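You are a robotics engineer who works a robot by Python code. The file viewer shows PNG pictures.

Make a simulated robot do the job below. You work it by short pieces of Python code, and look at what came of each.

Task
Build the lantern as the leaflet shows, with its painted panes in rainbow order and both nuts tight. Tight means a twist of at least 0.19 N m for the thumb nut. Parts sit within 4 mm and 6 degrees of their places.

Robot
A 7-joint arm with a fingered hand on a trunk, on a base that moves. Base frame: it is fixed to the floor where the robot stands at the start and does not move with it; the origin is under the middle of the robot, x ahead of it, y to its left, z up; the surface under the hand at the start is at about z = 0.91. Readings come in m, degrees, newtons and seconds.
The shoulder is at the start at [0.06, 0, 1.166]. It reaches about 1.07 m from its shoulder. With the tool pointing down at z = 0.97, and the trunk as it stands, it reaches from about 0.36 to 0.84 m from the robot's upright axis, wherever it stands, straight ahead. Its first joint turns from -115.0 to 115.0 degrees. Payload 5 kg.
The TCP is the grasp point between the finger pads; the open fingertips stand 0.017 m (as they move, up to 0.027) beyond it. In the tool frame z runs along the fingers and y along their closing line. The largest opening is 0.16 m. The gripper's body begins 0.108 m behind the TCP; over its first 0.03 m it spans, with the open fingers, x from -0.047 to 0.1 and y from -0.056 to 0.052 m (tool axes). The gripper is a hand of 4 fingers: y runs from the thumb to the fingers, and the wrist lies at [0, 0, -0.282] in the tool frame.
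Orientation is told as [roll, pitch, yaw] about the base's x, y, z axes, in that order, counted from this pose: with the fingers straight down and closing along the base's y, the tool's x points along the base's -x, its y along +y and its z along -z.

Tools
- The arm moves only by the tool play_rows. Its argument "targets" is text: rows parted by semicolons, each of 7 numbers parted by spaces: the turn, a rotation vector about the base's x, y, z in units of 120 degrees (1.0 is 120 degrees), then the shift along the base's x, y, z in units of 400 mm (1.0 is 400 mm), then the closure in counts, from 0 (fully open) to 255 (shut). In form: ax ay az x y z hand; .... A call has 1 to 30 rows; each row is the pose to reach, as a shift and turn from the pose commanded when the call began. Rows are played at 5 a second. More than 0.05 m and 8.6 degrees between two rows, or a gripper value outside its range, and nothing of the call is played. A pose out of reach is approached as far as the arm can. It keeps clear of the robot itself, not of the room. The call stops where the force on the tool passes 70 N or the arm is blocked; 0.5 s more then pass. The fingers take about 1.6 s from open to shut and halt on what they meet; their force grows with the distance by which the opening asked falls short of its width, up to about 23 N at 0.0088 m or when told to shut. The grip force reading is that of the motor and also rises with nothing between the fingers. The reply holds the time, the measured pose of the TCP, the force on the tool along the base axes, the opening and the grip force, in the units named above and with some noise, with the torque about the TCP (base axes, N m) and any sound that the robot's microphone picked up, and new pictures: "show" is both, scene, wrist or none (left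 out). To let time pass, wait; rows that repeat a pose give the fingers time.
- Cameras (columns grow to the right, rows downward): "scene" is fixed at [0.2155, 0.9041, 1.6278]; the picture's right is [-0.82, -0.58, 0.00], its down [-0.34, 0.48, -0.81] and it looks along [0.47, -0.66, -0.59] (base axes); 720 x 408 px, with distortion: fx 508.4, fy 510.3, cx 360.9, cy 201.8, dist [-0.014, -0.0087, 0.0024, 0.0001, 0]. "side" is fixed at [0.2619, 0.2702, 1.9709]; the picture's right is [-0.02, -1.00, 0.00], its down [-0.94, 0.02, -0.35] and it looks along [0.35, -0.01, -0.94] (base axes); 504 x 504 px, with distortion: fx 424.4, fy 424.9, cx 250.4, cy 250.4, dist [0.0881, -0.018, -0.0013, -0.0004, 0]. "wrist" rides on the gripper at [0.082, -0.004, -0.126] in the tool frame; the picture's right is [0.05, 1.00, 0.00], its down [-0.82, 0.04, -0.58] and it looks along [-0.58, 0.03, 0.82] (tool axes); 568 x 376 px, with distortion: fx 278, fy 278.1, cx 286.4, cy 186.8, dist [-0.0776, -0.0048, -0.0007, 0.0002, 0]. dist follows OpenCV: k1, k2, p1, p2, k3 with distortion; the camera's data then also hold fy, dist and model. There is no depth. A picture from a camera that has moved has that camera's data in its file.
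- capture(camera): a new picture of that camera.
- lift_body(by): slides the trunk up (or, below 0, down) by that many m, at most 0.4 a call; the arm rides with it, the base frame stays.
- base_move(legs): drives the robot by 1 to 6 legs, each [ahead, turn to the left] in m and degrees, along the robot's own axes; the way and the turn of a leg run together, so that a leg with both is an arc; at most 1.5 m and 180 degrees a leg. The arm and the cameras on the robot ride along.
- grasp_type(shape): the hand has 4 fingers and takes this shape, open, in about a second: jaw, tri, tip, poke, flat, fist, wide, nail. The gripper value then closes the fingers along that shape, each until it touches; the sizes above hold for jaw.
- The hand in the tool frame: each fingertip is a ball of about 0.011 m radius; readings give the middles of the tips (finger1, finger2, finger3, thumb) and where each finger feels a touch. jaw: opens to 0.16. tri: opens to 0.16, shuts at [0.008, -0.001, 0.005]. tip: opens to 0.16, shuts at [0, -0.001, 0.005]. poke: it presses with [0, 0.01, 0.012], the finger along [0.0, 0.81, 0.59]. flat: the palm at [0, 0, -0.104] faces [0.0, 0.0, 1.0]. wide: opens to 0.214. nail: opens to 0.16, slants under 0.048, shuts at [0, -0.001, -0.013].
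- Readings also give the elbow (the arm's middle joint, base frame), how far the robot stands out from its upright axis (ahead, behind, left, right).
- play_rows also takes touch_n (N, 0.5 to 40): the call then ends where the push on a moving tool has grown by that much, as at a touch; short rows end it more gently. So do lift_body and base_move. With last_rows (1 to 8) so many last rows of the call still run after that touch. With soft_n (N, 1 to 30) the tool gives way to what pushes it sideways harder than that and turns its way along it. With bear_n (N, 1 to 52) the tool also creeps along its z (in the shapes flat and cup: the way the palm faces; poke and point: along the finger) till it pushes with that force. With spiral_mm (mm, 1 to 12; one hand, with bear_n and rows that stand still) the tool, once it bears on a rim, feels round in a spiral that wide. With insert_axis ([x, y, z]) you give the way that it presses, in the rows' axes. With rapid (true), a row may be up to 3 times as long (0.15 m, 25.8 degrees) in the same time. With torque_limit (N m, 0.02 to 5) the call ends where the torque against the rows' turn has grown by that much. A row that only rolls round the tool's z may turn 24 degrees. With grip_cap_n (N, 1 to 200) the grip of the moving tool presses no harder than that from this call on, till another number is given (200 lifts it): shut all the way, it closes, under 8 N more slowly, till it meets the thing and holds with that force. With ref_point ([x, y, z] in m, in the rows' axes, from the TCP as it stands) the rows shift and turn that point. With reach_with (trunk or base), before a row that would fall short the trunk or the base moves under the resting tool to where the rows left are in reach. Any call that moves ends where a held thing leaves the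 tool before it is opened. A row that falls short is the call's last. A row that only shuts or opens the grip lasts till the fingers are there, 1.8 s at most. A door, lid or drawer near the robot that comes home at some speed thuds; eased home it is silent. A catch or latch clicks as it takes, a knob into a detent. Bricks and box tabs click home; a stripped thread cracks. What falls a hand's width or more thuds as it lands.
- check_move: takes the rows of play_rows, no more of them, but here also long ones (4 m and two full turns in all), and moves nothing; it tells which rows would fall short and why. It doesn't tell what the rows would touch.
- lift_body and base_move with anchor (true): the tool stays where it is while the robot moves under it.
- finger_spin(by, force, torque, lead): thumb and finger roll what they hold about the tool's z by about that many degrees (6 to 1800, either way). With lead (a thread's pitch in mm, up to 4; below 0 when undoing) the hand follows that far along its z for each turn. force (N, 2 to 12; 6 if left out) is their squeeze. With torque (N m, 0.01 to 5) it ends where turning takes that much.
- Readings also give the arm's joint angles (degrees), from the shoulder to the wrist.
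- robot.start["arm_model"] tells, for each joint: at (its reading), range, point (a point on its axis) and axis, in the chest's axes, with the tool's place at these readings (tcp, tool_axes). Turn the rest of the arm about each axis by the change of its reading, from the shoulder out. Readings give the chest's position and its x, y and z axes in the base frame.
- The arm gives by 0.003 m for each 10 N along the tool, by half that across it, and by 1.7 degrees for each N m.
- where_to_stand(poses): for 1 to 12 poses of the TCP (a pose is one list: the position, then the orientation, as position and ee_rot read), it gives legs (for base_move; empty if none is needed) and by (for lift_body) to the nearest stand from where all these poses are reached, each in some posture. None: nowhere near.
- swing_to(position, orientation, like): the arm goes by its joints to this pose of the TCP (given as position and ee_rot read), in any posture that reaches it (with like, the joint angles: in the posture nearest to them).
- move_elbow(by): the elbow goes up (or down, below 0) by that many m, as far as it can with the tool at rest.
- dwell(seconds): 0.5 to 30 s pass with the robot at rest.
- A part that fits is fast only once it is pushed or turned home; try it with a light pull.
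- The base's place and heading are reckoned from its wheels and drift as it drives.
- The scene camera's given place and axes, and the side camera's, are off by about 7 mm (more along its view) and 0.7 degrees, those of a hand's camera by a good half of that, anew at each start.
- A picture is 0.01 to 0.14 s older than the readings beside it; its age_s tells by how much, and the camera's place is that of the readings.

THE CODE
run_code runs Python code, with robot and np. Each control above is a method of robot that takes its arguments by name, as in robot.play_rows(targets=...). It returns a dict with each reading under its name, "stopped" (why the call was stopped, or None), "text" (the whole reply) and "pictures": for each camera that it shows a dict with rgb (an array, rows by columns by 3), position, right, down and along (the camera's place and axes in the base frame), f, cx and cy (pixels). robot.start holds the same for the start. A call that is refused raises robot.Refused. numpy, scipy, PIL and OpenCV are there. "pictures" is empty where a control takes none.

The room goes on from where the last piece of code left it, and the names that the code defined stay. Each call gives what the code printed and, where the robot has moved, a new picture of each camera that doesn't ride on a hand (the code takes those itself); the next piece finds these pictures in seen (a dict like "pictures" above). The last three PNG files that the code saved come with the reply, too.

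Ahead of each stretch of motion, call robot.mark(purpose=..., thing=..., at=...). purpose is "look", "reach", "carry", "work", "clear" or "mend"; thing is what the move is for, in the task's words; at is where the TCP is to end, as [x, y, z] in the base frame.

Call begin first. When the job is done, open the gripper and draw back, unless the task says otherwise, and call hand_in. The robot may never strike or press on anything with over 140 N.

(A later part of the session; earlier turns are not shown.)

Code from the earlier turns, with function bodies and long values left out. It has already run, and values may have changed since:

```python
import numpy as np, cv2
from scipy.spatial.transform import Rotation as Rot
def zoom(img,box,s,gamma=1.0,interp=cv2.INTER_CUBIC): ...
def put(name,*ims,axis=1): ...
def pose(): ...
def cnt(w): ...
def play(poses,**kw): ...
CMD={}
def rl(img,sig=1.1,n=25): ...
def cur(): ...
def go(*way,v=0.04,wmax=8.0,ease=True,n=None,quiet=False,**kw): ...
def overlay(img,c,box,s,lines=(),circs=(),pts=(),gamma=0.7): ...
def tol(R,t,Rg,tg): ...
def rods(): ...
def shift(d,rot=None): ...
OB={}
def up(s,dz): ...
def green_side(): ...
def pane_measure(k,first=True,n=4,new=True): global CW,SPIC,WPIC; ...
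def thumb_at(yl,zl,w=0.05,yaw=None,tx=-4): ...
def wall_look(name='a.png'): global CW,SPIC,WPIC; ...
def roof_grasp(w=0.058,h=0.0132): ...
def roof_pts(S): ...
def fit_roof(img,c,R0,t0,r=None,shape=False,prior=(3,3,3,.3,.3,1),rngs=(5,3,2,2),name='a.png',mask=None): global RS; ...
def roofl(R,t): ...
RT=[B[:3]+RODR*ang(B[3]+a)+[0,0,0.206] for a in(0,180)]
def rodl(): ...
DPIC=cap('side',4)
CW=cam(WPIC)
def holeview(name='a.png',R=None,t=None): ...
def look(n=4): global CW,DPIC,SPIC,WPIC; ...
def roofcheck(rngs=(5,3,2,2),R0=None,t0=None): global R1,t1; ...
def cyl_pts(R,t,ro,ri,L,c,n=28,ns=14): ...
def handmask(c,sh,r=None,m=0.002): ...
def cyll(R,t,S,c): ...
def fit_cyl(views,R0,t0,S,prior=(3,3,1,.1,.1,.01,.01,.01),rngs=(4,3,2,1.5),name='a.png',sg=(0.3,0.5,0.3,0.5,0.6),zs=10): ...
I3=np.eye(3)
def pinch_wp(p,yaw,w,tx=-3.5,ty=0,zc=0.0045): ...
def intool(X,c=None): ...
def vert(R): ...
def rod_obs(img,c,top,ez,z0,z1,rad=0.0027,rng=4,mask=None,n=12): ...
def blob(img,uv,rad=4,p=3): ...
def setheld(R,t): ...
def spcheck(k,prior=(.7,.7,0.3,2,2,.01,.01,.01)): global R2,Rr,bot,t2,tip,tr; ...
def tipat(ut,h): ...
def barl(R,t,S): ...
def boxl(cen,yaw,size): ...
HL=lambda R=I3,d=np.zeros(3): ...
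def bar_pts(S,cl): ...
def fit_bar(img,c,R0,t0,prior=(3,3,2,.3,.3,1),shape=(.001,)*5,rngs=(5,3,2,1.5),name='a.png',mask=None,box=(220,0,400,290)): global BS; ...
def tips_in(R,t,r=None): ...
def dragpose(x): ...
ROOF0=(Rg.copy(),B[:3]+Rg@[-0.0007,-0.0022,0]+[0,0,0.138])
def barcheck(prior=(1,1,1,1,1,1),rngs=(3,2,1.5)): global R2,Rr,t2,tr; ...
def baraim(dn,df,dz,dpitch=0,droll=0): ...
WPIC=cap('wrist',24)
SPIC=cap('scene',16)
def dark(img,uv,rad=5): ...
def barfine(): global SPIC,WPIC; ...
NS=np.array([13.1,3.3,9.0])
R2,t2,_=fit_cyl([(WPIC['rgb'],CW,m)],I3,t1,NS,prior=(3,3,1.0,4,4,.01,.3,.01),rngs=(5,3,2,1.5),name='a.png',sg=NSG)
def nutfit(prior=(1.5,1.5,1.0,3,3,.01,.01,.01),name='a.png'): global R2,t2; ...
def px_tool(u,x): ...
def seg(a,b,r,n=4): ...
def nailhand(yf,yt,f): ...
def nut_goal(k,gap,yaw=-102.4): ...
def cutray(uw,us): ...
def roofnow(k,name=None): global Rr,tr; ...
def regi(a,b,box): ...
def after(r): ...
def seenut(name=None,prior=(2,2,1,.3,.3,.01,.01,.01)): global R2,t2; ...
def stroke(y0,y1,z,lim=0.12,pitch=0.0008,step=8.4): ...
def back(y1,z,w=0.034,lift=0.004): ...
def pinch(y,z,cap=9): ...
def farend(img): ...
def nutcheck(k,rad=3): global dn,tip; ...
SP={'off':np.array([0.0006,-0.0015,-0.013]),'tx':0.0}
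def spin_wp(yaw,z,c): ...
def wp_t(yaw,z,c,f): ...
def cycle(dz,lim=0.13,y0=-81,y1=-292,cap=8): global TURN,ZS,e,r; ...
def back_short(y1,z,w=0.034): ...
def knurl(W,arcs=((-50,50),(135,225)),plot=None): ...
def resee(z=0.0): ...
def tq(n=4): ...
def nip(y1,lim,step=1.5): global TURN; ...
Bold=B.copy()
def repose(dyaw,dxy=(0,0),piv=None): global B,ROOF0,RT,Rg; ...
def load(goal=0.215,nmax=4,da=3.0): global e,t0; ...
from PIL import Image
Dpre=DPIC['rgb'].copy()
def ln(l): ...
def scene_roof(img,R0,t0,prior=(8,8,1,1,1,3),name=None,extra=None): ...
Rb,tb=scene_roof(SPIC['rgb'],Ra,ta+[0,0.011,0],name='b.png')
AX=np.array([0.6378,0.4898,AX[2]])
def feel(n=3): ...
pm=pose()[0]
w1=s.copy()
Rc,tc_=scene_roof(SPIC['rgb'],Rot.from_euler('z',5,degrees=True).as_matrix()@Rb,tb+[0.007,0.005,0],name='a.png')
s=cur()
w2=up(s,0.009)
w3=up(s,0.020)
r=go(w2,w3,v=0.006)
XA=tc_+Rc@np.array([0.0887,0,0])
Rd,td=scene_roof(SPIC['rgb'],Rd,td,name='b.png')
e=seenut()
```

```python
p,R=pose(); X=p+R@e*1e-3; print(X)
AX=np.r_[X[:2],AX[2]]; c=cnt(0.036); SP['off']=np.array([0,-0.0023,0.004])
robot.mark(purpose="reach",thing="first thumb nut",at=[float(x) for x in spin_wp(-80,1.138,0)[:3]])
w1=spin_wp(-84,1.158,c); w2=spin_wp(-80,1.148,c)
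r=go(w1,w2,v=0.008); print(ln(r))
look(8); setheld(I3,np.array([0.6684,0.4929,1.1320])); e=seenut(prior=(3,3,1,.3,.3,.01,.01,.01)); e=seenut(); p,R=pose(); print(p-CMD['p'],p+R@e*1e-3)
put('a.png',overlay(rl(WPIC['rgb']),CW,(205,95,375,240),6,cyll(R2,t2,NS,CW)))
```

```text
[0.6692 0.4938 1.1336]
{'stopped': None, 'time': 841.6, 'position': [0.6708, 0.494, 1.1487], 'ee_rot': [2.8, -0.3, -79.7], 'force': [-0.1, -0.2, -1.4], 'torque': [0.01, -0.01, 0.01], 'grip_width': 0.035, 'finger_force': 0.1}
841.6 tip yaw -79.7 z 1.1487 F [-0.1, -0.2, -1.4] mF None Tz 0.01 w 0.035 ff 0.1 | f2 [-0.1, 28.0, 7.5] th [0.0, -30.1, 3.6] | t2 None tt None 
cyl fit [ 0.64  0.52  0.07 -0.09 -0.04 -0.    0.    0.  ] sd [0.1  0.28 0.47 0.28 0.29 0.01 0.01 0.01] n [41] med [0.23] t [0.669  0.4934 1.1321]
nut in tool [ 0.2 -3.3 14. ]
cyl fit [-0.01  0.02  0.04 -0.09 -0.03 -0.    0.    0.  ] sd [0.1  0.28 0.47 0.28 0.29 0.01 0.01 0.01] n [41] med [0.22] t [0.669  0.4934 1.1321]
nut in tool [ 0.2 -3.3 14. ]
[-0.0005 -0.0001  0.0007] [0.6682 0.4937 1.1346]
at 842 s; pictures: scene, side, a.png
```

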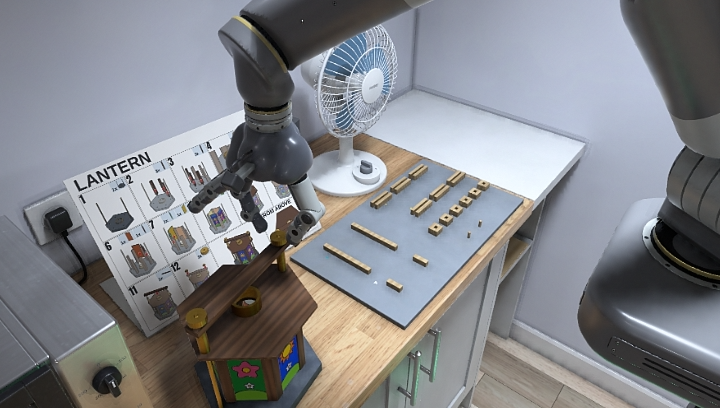

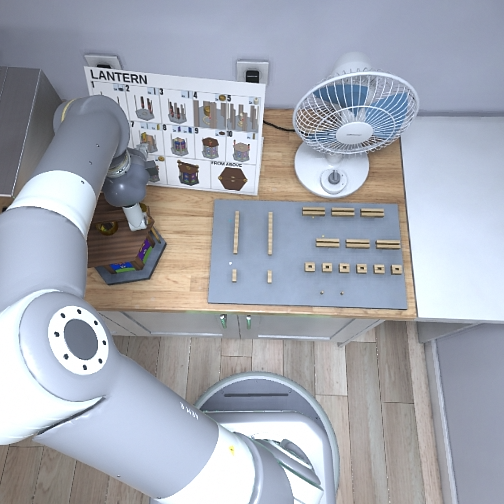

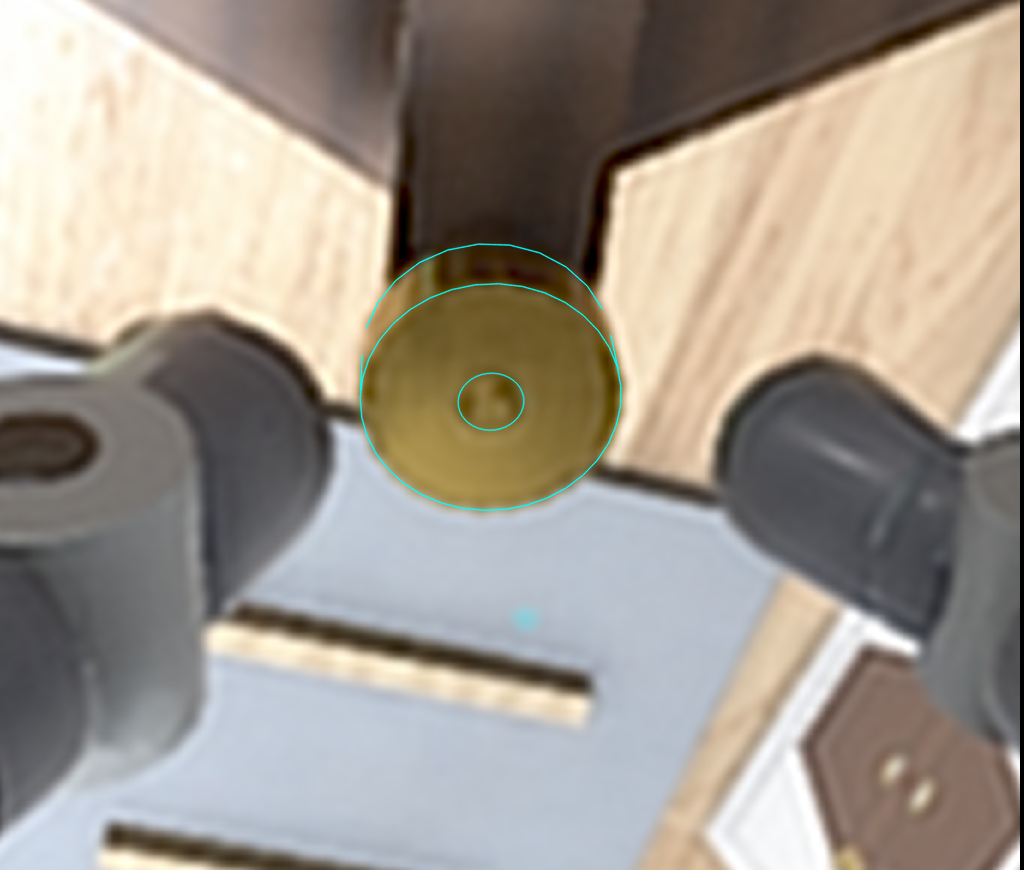

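```python
ft=np.array(r['fingertips']); p,R=pose(); print('leaflet',OB['leaflet'](p+ft@R.T-[0,0,0.011]))
r=go(shift([-0.0003,0,-0.0108]),v=0.006); print(ln(r))
look(8); e=resee(0.003); e=seenut(); p,R=pose(); print(p-CMD['p'],p+R@e*1e-3)
put('a.png',overlay(rl(WPIC['rgb']),CW,(205,100,375,245),6,cyll(R2,t2,NS,CW)))
```

```text
leaflet [0.1732 0.2306 0.1571 0.2791]
{'stopped': None, 'time': 842.6, 'position': [0.6705, 0.4947, 1.138], 'ee_rot': [2.8, -0.3, -79.8], 'force': [0.5, 0.8, -0.4], 'torque': [-0.01, 0.01, -0.01], 'grip_width': 0.035, 'finger_force': 0.1}
842.6 tip yaw -79.8 z 1.138 F [0.5, 0.8, -0.4] mF None Tz -0.01 w 0.035 ff 0.1 | f2 [-0.1, 28.0, 7.5] th [0.0, -30.1, 3.6] | t2 None tt None 
cyl fit [ 0.66 -0.14  0.45 -0.09  0.03  0.    0.    0.  ] sd [0.1  0.28 0.43 0.28 0.28 0.01 0.01 0.01] n [39] med [0.22] t [0.6679 0.493  1.1324]
nut in tool [ 0.2 -1.4  2.6]
cyl fit [-0.03  0.11  0.17 -0.07  0.04 -0.    0.    0.  ] sd [0.1  0.27 0.43 0.28 0.28 0.01 0.01 0.01] n [39] med [0.21] t [0.6679 0.4931 1.1326]
nut in tool [ 0.4 -1.4  2.4]
[-0.0005  0.0006  0.0008] [0.6692 0.4948 1.1355]
at 843 s; pictures: scene, side, a.png
```

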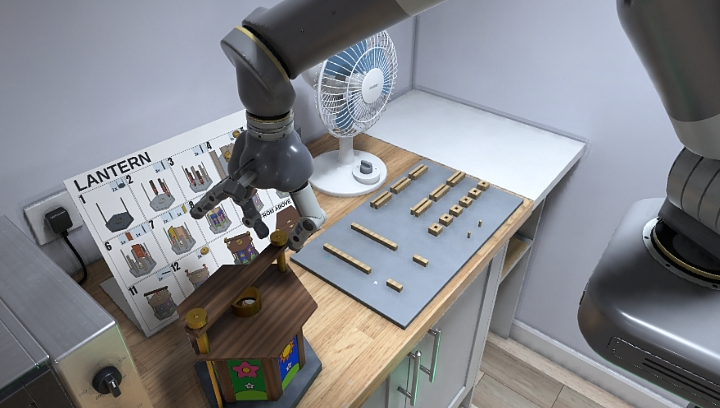

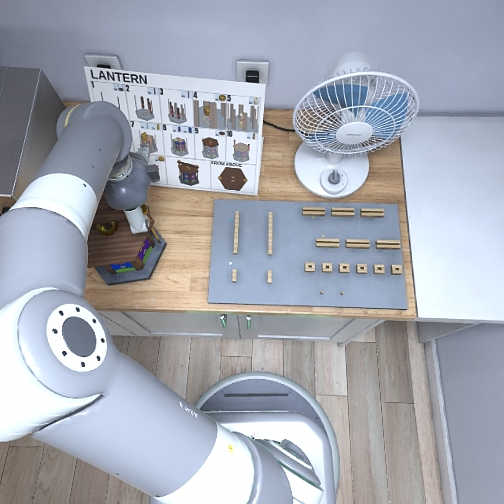

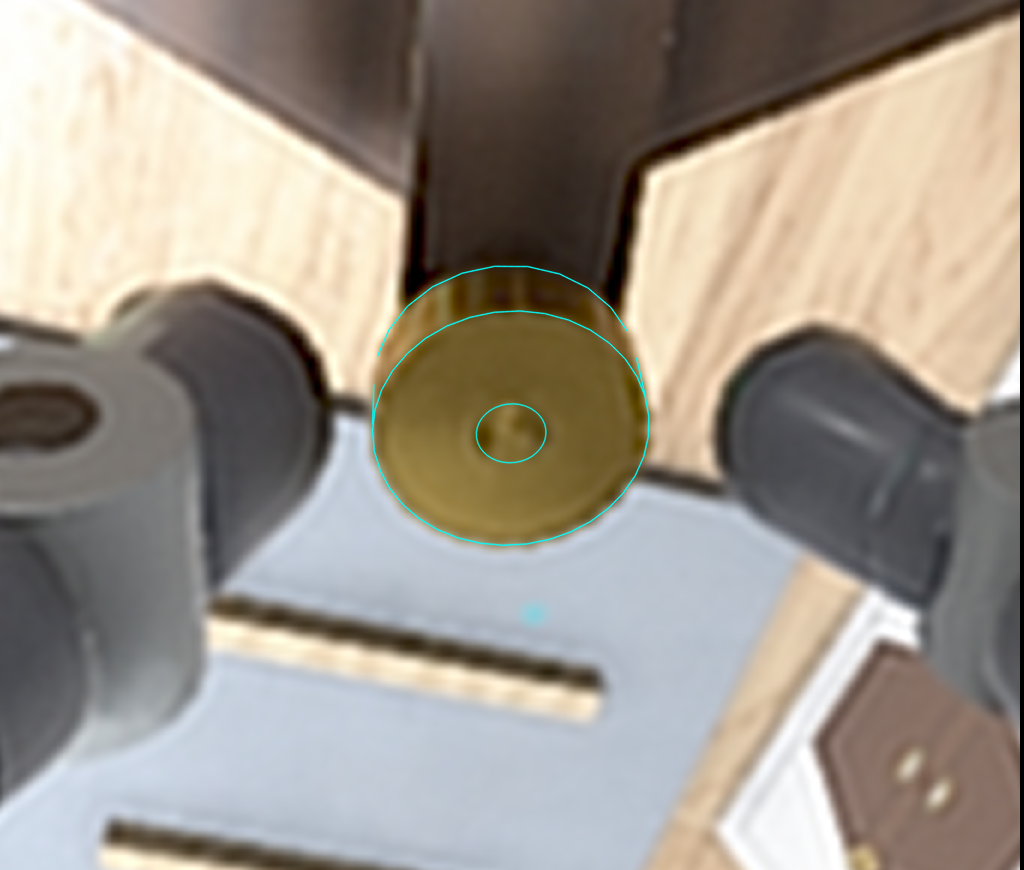

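```python
robot.mark(purpose="work",thing="first thumb nut",at=[float(x) for x in CMD['p']])
pt=CMD['p']+CMD['R']@np.array([0.0005,0.0006,-0.0003])
r=play([(pt,CMD['R'],255)]*6,grip_cap_n=13); print(ln(r))
t0=feel(2); look(6); e=seenut()
put('a.png',overlay(rl(WPIC['rgb']),CW,(205,100,375,245),6,cyll(R2,t2,NS,CW)))
```

```text
844.9 tip yaw -79.9 z 1.1383 F [-2.4, 0.1, 0.3] mF [-1.51, -0.47, -0.1] Tz -0.06 w 0.0196 ff 12.9 | f2 [0.0, 18.9, 6.0] th [0.3, -24.1, 3.3] | t2 [0.6, 10.5, 6.3] tt [-2.5, -13.8, 4.4] 
tz [-0.09, -0.05] F [-2.6 -0.4 -0. ] w 0.0196 ff 12.7 tips [ 0.  18.9  6. ] [  0.3 -24.1   3.3]
[[  1.1  10.3   6.   -2.3 -14.4   3.9]
 [  1.3  10.4   6.   -1.8 -13.8   4.4]]
mean x -0.4  dx -3.2  sep 24.5  z 6.0 4.2
cyl fit [ 0.13 -1.33 -0.33  0.01  0.09 -0.    0.    0.  ] sd [0.13 0.35 0.55 0.28 0.29 0.01 0.01 0.01] n [30] med [0.18] t [0.6681 0.493  1.1326]
nut in tool [-1.  -1.5  2.7]
at 846 s; pictures: scene, side, a.png
```

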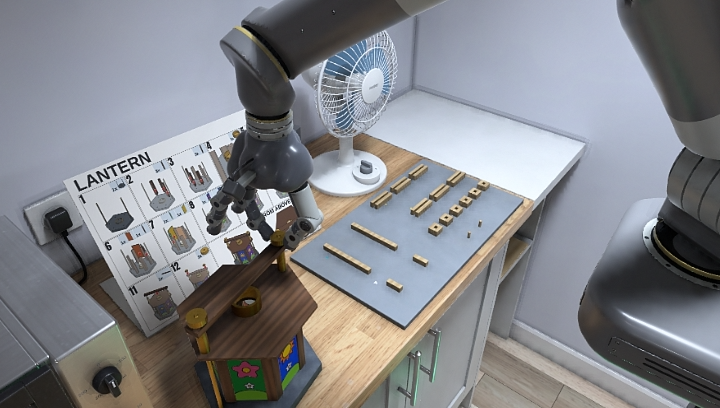

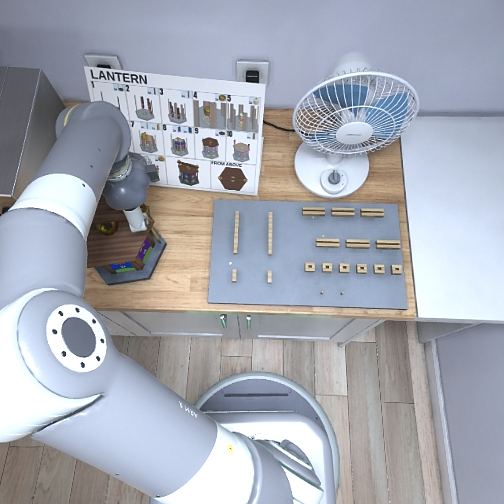

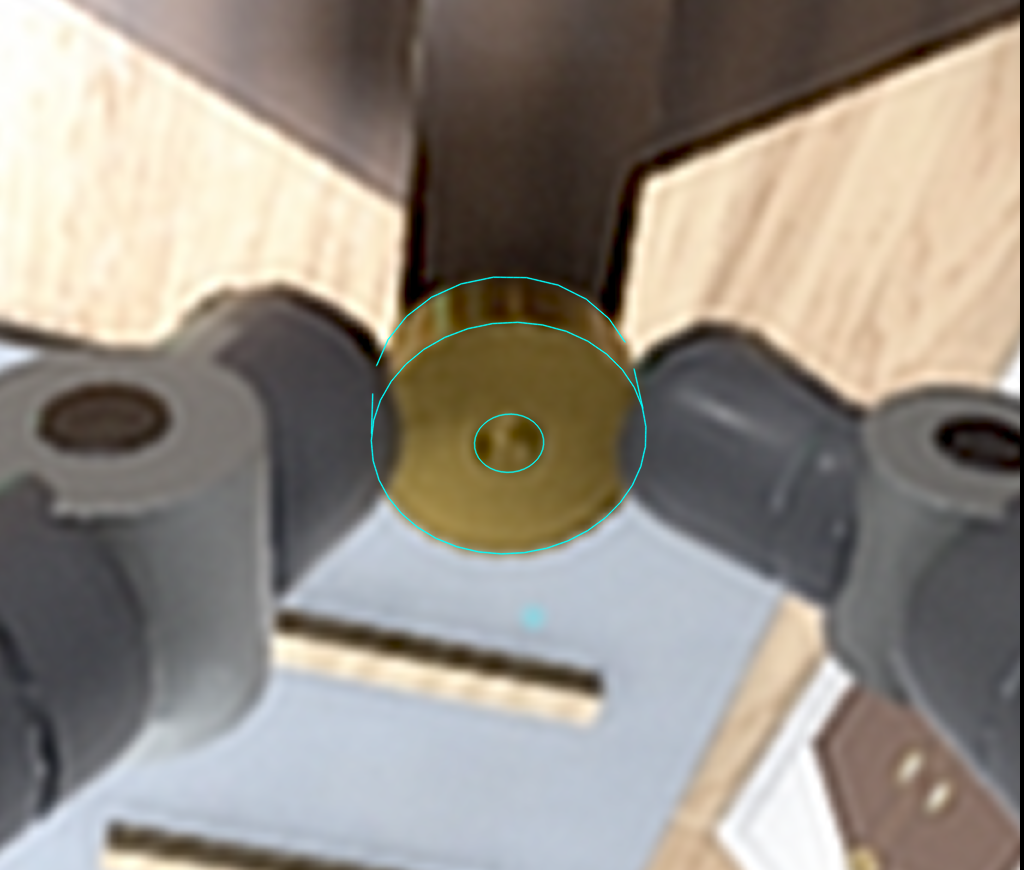

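```python
r=nip(cur()[3]-24,0.21,step=3); print(ln(r))
t0=feel(2); look(6); e=seenut()
put('a.png',overlay(rl(WPIC['rgb']),CW,(205,100,375,245),6,cyll(R2,t2,NS,CW)))
```

```text
{'stopped': None, 'time': 848.6, 'position': [0.67, 0.4954, 1.1384], 'ee_rot': [2.6, -0.1, -103.7], 'force': [-1.5, 0.7, -0.4], 'torque': [0.03, 0.0, 0.14], 'grip_width': 0.0196, 'finger_force': 13.0}
[None, [-0.0011, 0.0098, 0.0058], None, [0.0016, -0.0143, 0.0043]] None turned 24.0
848.6 tip yaw -103.7 z 1.1384 F [-1.5, 0.7, -0.4] mF None Tz 0.14 w 0.0196 ff 13.0 | f2 [0.9, 17.5, 5.8] th [0.3, -24.1, 3.3] | t2 [-1.1, 9.8, 5.8] tt [1.6, -14.3, 4.3] 
tz [0.19, 0.18] F [-1.9  1.4  0.4] w 0.0196 ff 12.6 tips [ 0.9 17.5  5.8] [  0.3 -24.1   3.3]
[[ -0.9   9.9   6.    1.3 -13.8   4.1]
 [ -0.3   9.7   6.5   1.3 -14.5   3.9]]
mean x 0.4  dx 1.9  sep 23.9  z 6.2 4.0
cyl fit [-0.29  0.26  0.41 -0.04 -0.06  0.   -0.    0.  ] sd [0.1  0.35 0.53 0.28 0.29 0.01 0.01 0.01] n [30] med [0.21] t [0.667 0.493 1.133]
nut in tool [-0.8 -1.8  2.3]
at 850 s; pictures: scene, side, a.png
```

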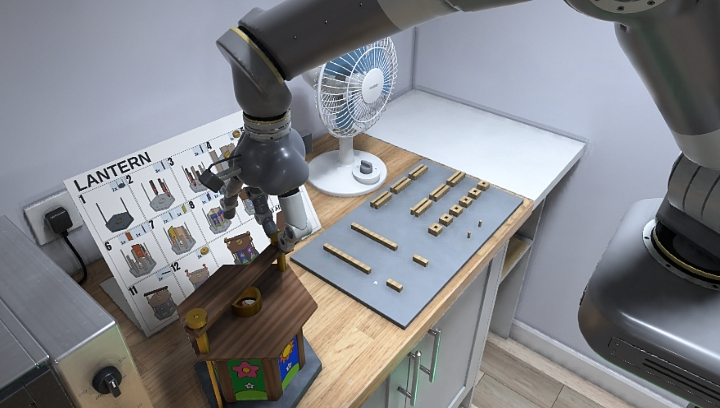

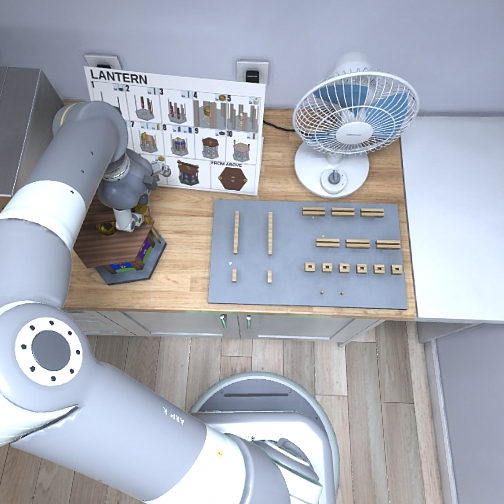

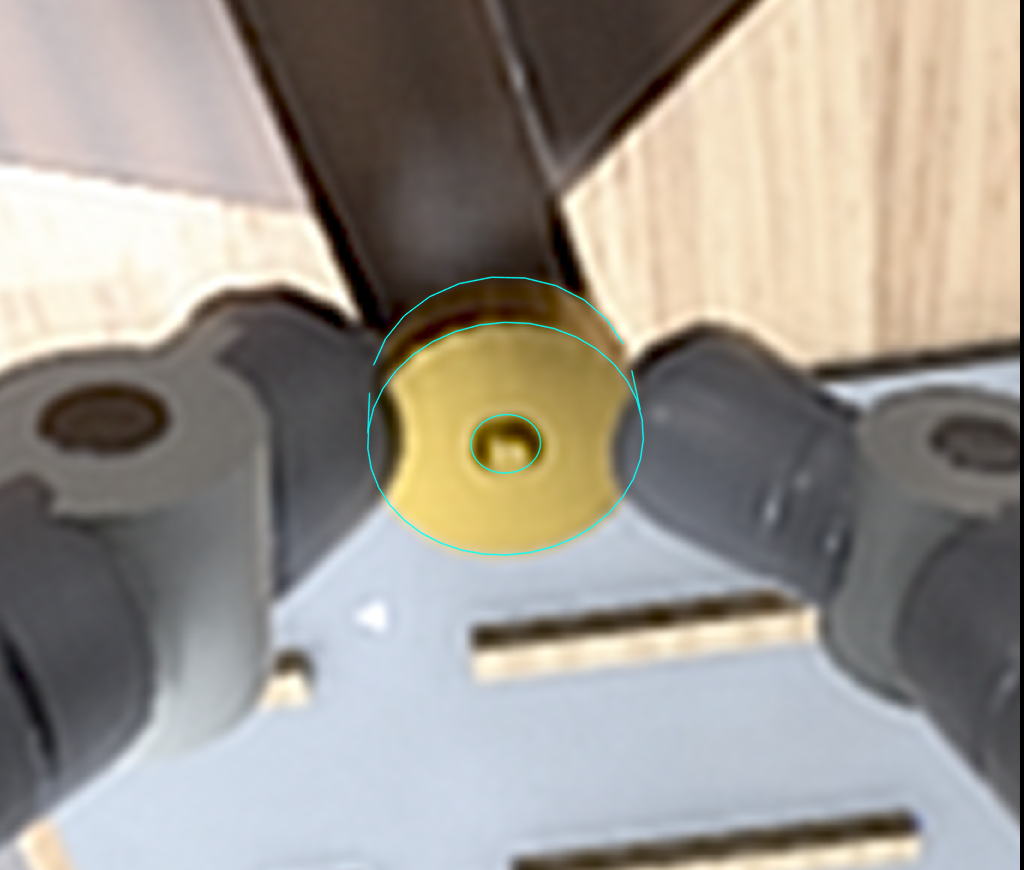

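```python
WA2=(WPIC['rgb'].copy(),CW); SA2=SPIC['rgb'].copy()
r=nip(cur()[3]-4,0.10,step=2); print(ln(r))
t0=feel(3); look(6); e=seenut()
put('a.png',overlay(rl(WPIC['rgb']),CW,(205,100,375,245),6,cyll(R2,t2,NS,CW)))
```

```text
{'stopped': None, 'time': 850.3, 'position': [0.67, 0.4955, 1.1383], 'ee_rot': [2.9, 0.1, -107.6], 'force': [-2.8, -0.7, 0.8], 'torque': [-0.02, -0.01, 0.17], 'grip_width': 0.0197, 'finger_force': 13.7}
[None, [-0.0007, 0.0106, 0.005], None, [0.0008, -0.0147, 0.0036]] None turned 4.0
850.3 tip yaw -107.6 z 1.1383 F [-2.8, -0.7, 0.8] mF None Tz 0.17 w 0.0197 ff 13.7 | f2 [0.9, 17.5, 5.8] th [0.3, -24.1, 3.3] | t2 [-0.7, 10.6, 5.0] tt [0.8, -14.7, 3.6] 
tz [0.15, 0.13, 0.17] F [-3.2 -0.9  0.4] w 0.0197 ff 13.3 tips [ 0.9 17.5  5.8] [  0.3 -24.1   3.3]
[[ -0.9  10.1   5.1   1.  -13.9   4.4]
 [ -0.3  10.2   4.8   0.7 -14.4   4.3]
 [ -1.   10.1   4.5   0.6 -13.6   3.4]]
mean x 0.0  dx 1.5  sep 24.1  z 4.8 4.0
cyl fit [-0.05 -0.11  0.44 -0.04 -0.06  0.   -0.    0.  ] sd [0.1  0.33 0.51 0.28 0.29 0.01 0.01 0.01] n [31] med [0.22] t [0.6678 0.4938 1.1343]
nut in tool [-0.9 -1.8  1.9]
at 852 s; pictures: scene, side, a.png
```

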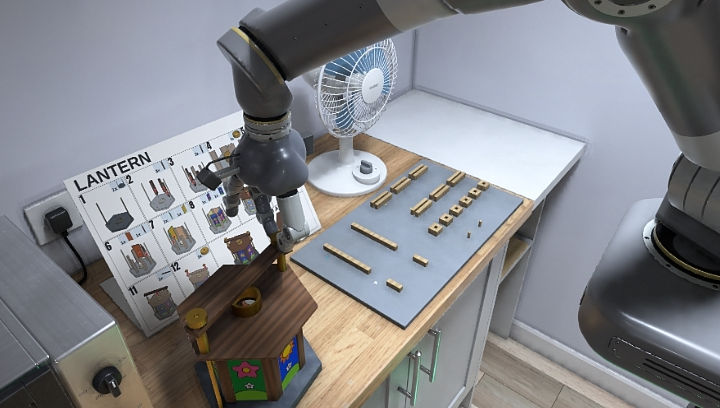

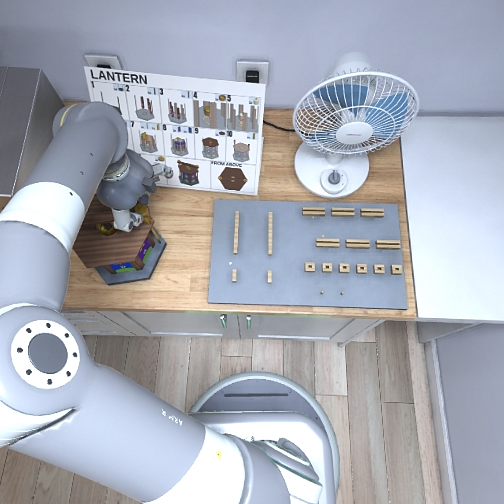

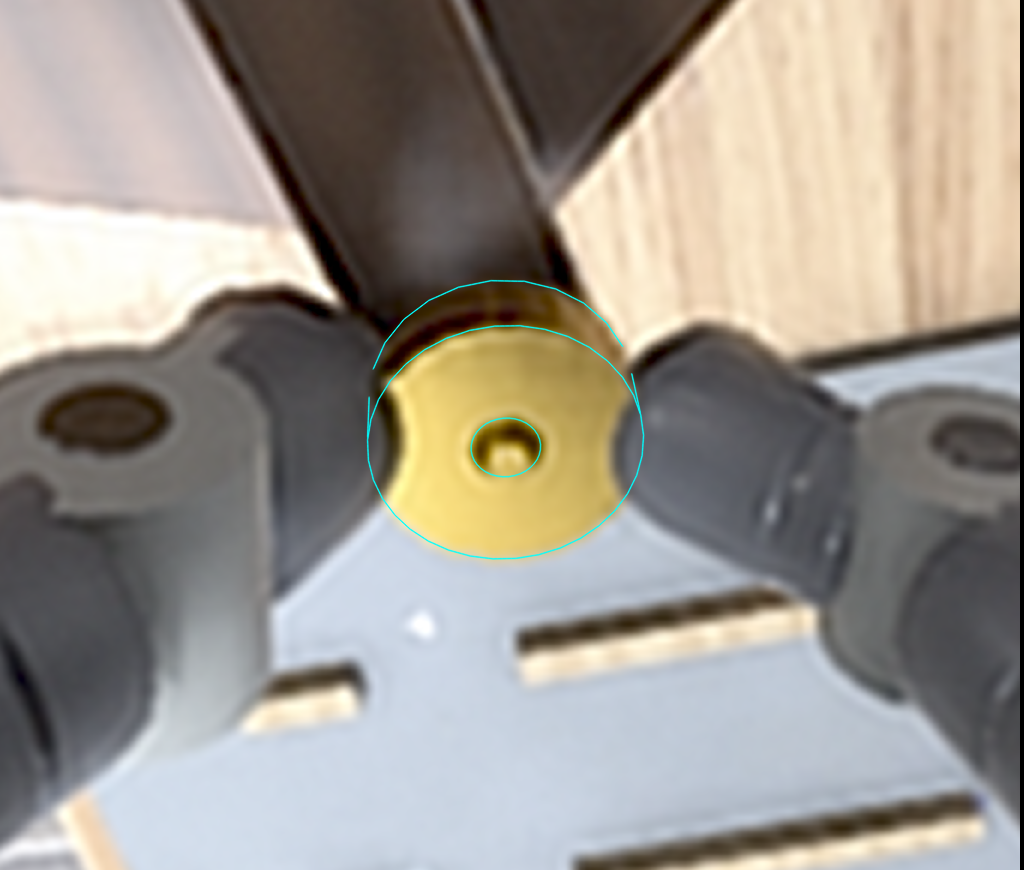

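```python
r=nip(cur()[3]-20,0.08,step=3.4); print(ln(r))
t0=feel(3); look(6); e=seenut()
put('a.png',overlay(rl(WPIC['rgb']),CW,(205,100,375,245),6,cyll(R2,t2,NS,CW)))
print(regi(SA2,SPIC['rgb'],(215,350,300,400)),regi(SA2,SPIC['rgb'],(180,300,215,345)))
```

```text
{'stopped': None, 'time': 853.4, 'position': [0.6698, 0.4939, 1.1413], 'ee_rot': [2.9, 0.1, -127.7], 'force': [-1.8, 1.2, 4.5], 'torque': [-0.02, 0.0, -0.03], 'grip_width': 0.0184, 'finger_force': 4.9}
[None, [-0.0002, 0.0099, 0.0073], None, [0.001, -0.0139, 0.0052]] None turned 20.0
853.4 tip yaw -127.7 z 1.1413 F [-1.8, 1.2, 4.5] mF None Tz -0.03 w 0.0184 ff 4.9 | f2 [0.1, 15.3, 4.4] th [-0.2, -22.4, 3.7] | t2 [-0.2, 9.9, 7.3] tt [1.0, -13.9, 5.2] 
tz [0.14, 0.02, -0.03] F [-2.   0.2 10.2] w 0.0186 ff 6.2 tips [-0.3 14.1  3.8] [  0.1 -21.3   3. ]
[[  0.1  10.5   7.    0.4 -14.4   6.7]
 [  1.2   9.8   7.    0.  -13.8   5.5]]
mean x 0.4  dx -0.5  sep 24.2  z 7.0 6.1
cyl fit [ 1.06  2.02 -0.94 -0.01 -0.04 -0.   -0.    0.  ] sd [0.19 0.32 0.58 0.29 0.29 0.01 0.01 0.01] n [27] med [0.21] t [0.6676 0.4948 1.1363]
nut in tool [ 1.3 -2.2  2.8]
(0.984, array([-0.07, -0.03])) (0.975, array([-0.06,  0.03]))
at 855 s; pictures: scene, side, a.png
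```

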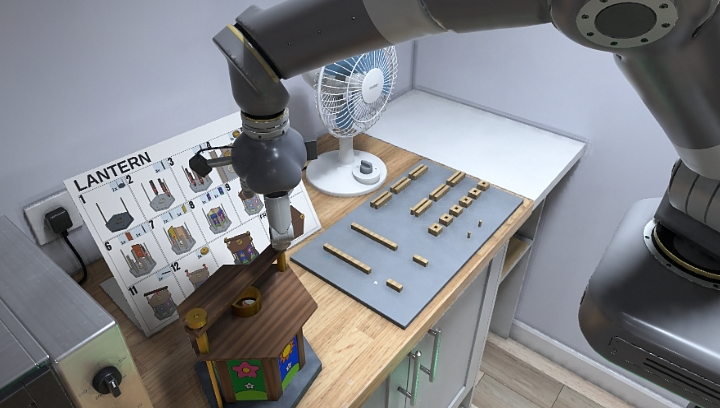

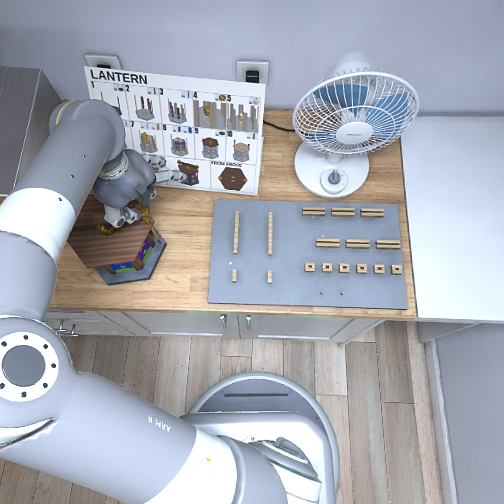

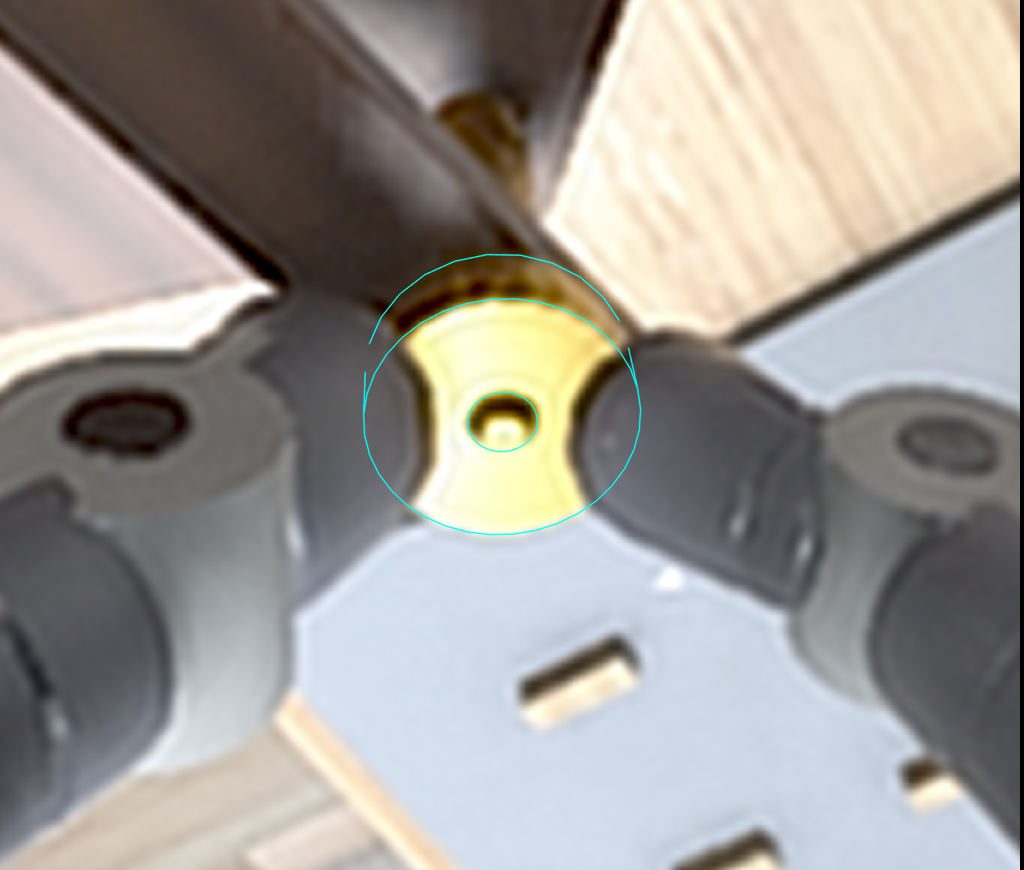

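```python
SP['off']=np.array([0,-0.0016,0.004]); AX=np.array([0.6690,0.4942,AX[2]]); ZD=1.1326
robot.mark(purpose="reach",thing="first thumb nut",at=[float(x) for x in spin_wp(-83,ZD,0)[:3]])
c=cnt(0.035)
r=play([(CMD['p']+[0,0,0.002],CMD['R'],c)],grip_cap_n=200); print(ln(r))
if r['grip_width']>0.03 and not r['stopped']:
    r=go(spin_wp(-105,1.138,c),spin_wp(-83,ZD,c)); print(ln(r))
look(8); e=resee(-0.002); e=seenut(); p,R=pose(); print(p-CMD['p'],p+R@e*1e-3)
put('a.png',overlay(rl(WPIC['rgb']),CW,(205,105,375,250),6,cyll(R2,t2,NS,CW)))
```

```text
855.7 tip yaw -127.7 z 1.1403 F [0.0, 0.9, 0.3] mF None Tz 0.02 w 0.0273 ff 0.0 | f2 [0.6, 21.5, 5.2] th [-0.7, -25.8, 2.9] | t2 None tt None 
cyl fit [ 0.17  0.84 -1.98  0.04  0.02 -0.   -0.    0.  ] sd [0.15 0.28 0.48 0.28 0.28 0.01 0.01 0.01] n [37] med [0.26] t [0.6667 0.4946 1.1362]
nut in tool [ 1.3 -2.5 -0. ]
cyl fit [-0.12 -0.29 -0.49 -0.04  0.09 -0.   -0.    0.  ] sd [0.15 0.28 0.47 0.28 0.28 0.01 0.01 0.01] n [37] med [0.23] t [0.6666 0.4943 1.1357]
nut in tool [ 1.  -2.4  0.4]
[-0.0025  0.0017  0.0008] [0.6681 0.4972 1.1397]
at 856 s; pictures: scene, side, a.png
```

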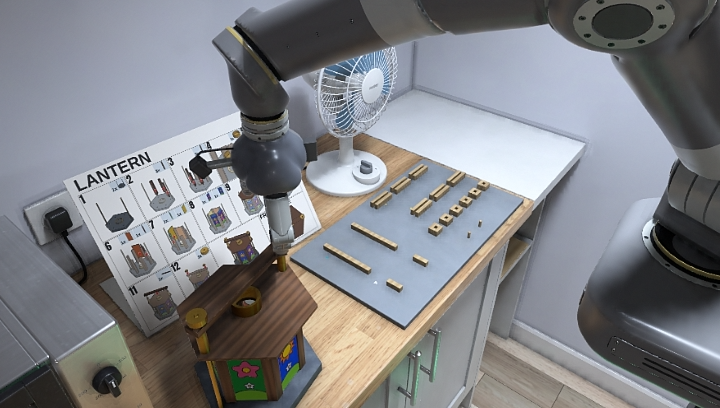

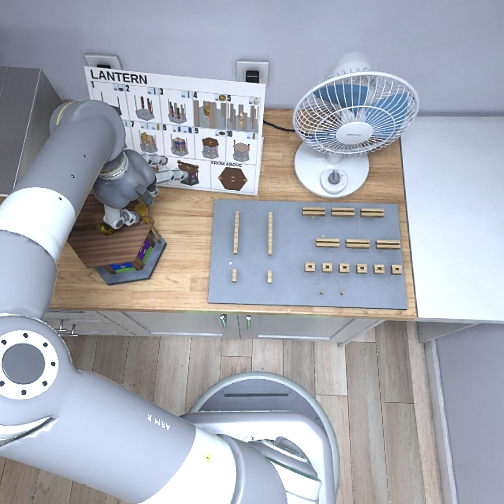

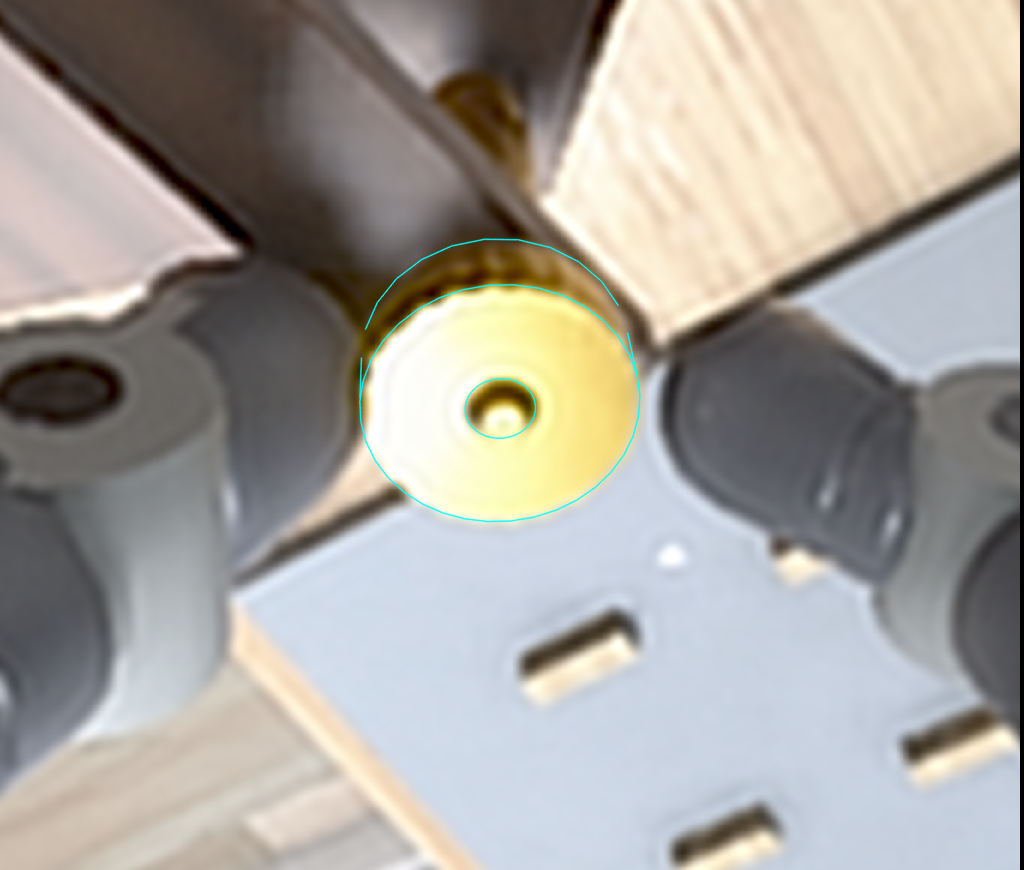

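```python
r=go(spin_wp(-108,1.139,c),spin_wp(-83,ZD,c)); print(ln(r))
look(8); e=resee(-0.002); e=seenut(); p,R=pose(); print(p-CMD['p'],p+R@e*1e-3)
put('a.png',overlay(rl(WPIC['rgb']),CW,(205,105,375,250),6,cyll(R2,t2,NS,CW)))
```

```text
{'stopped': None, 'time': 857.9, 'position': [0.669, 0.495, 1.1332], 'ee_rot': [2.8, -0.3, -82.6], 'force': [-0.2, 0.6, -0.4], 'torque': [-0.02, -0.01, -0.01], 'grip_width': 0.0342, 'finger_force': 0.1}
857.9 tip yaw -82.6 z 1.1332 F [-0.2, 0.6, -0.4] mF None Tz -0.01 w 0.0342 ff 0.1 | f2 [-0.1, 27.9, 5.8] th [0.5, -30.3, 4.5] | t2 None tt None 
cyl fit [ 1.23 -1.14 -0.32 -0.07  0.1  -0.    0.    0.  ] sd [0.08 0.27 0.4  0.27 0.28 0.01 0.01 0.01] n [39] med [0.13] t [0.6684 0.4931 1.1315]
nut in tool [-0.8 -0.9 -1.6]
cyl fit [ 0.02 -0.11 -0.16 -0.09  0.08 -0.    0.    0.  ] sd [0.08 0.27 0.4  0.27 0.28 0.01 0.01 0.01] n [39] med [0.12] t [0.6684 0.493  1.1313]
nut in tool [-0.9 -0.9 -1.5]
[-0.0014  0.0006  0.0006] [0.6681 0.494  1.1346]
at 858 s; pictures: scene, side, a.png
```

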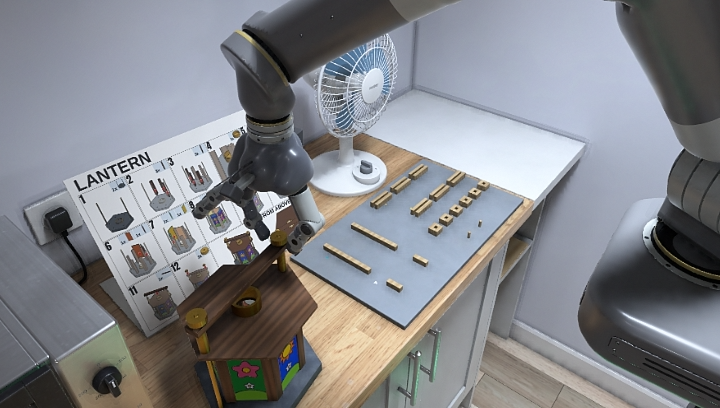

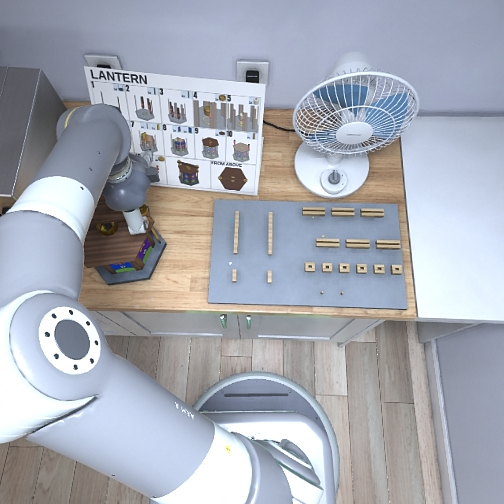

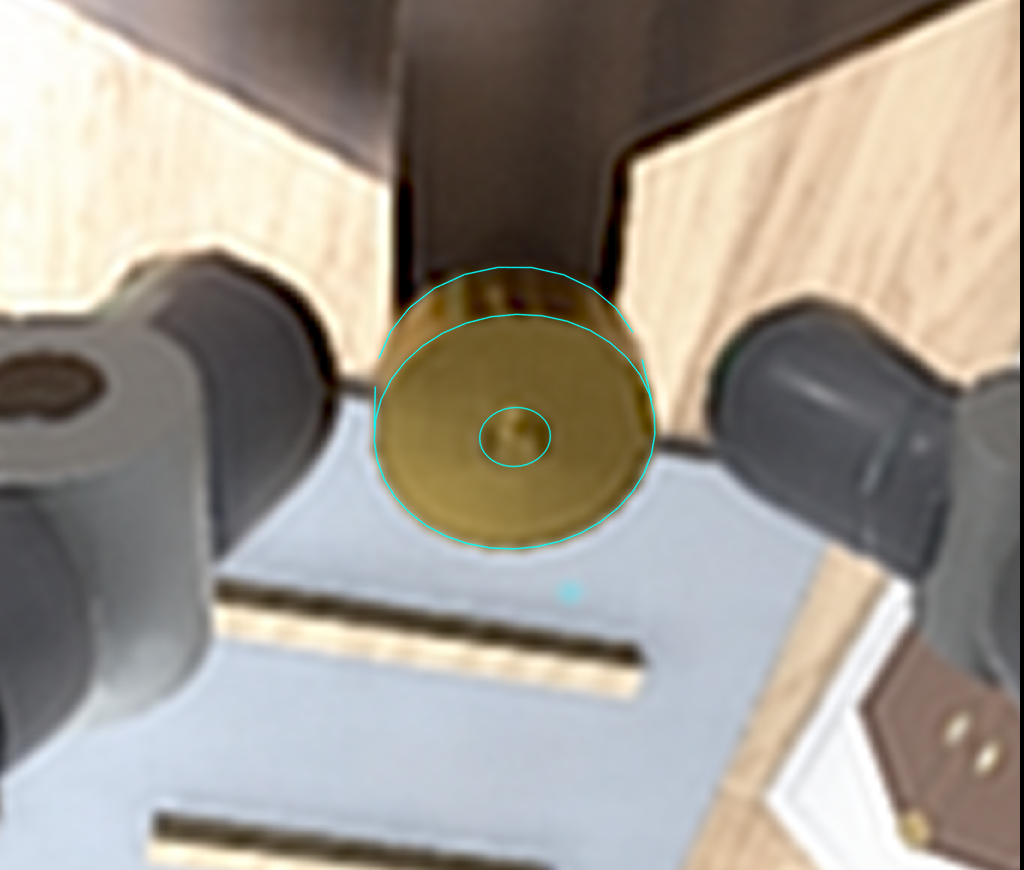

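```python
robot.mark(purpose="work",thing="first thumb nut",at=[float(x) for x in CMD['p']])
r=play([(CMD['p'],CMD['R'],255)]*3,grip_cap_n=7); print(ln(r))
t0=feel(4); look(6); e=seenut()
```

```text
859.9 tip yaw -82.7 z 1.1359 F [-0.9, -1.2, 2.3] mF [-1.55, -0.32, 3.5] Tz 0.0 w 0.0188 ff 7.5 | f2 [0.3, 16.8, 5.1] th [-0.2, -20.1, 3.1] | t2 [-0.7, 11.9, 4.5] tt [0.1, -12.2, 4.4] 
tz [-0.02, 0.04, 0.0, 0.03] F [-2.2 -0.5  7.7] w 0.0187 ff 7.3 tips [ 0.3 16.8  5.1] [ -0.2 -20.1   3.1]
[[  0.   11.7   5.3   0.2 -12.3   4.1]
 [  0.2  12.4   5.4  -0.4 -12.4   3.7]
 [  0.1  12.4   5.3   0.5 -12.1   3.5]]
mean x 0.1  dx -0.0  sep 24.4  z 5.3 3.8
cyl fit [ 0.7   1.04 -1.6   0.18  0.04 -0.    0.    0.  ] sd [0.14 0.37 0.57 0.28 0.29 0.01 0.01 0.01] n [26] med [0.16] t [0.6685 0.4934 1.1338]
nut in tool [ 0.1 -0.2  0.2]
at 862 s; pictures: scene, side
```

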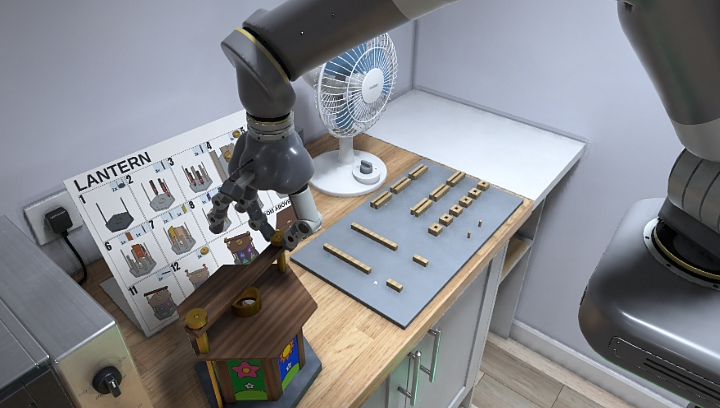

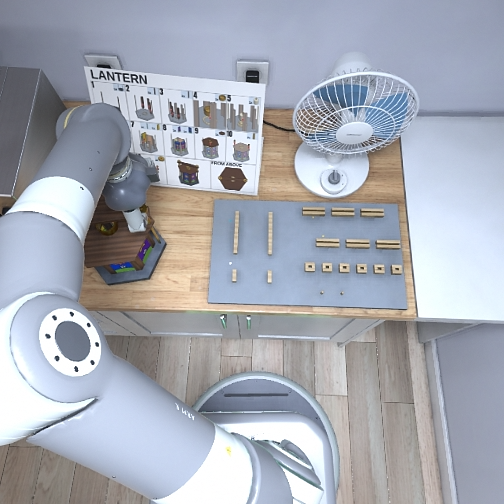

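```python
pt=CMD['p']+np.array([-0.0007,0,0.0028])
r=play([((CMD['p']+pt)/2,CMD['R'],255),(pt,CMD['R'],255),(pt,CMD['R'],255)],grip_cap_n=7); print(ln(r))
if not r['stopped']:
    r=play([(CMD['p'],CMD['R'],255)]*3,grip_cap_n=14); print(ln(r))
    t0=feel(2)
look(6); e=seenut()
put('a.png',overlay(rl(WPIC['rgb']),CW,(205,105,375,250),6,cyll(R2,t2,NS,CW)))
```

```text
863.5 tip yaw -82.7 z 1.1372 F [0.5, -0.3, 1.0] mF None Tz -0.02 w 0.0176 ff 7.1 | f2 [-0.1, 17.2, 4.9] th [0.2, -19.8, 3.1] | t2 [-0.2, 12.0, 4.2] tt [0.4, -12.1, 4.3] 
864.4 tip yaw -82.7 z 1.1371 F [0.0, 0.1, 6.8] mF [-1.06, -0.61, 6.9] Tz 0.0 w 0.018 ff 14.0 | f2 [0.3, 17.2, 5.0] th [0.2, -17.5, 2.8] | t2 [0.1, 12.7, 4.7] tt [0.0, -12.0, 2.8] 
tz [0.02, 0.0] F [-1.6 -0.7  6.6] w 0.0179 ff 14.1 tips [ 0.3 17.2  5. ] [  0.2 -17.5   2.8]
[[  0.   12.7   4.8  -0.4 -12.2   2.7]
 [  0.2  12.3   5.1   0.2 -11.8   3.2]]
mean x 0.0  dx -0.2  sep 24.5  z 5.0 3.0
cyl fit [ 0.79 -0.28 -0.38  0.04 -0.01 -0.    0.    0.  ] sd [0.14 0.36 0.56 0.28 0.29 0.01 0.01 0.01] n [24] med [0.13] t [0.6675 0.4933 1.1332]
nut in tool [-0.3  0.5  0.6]
at 865 s; pictures: scene, side, a.png
```

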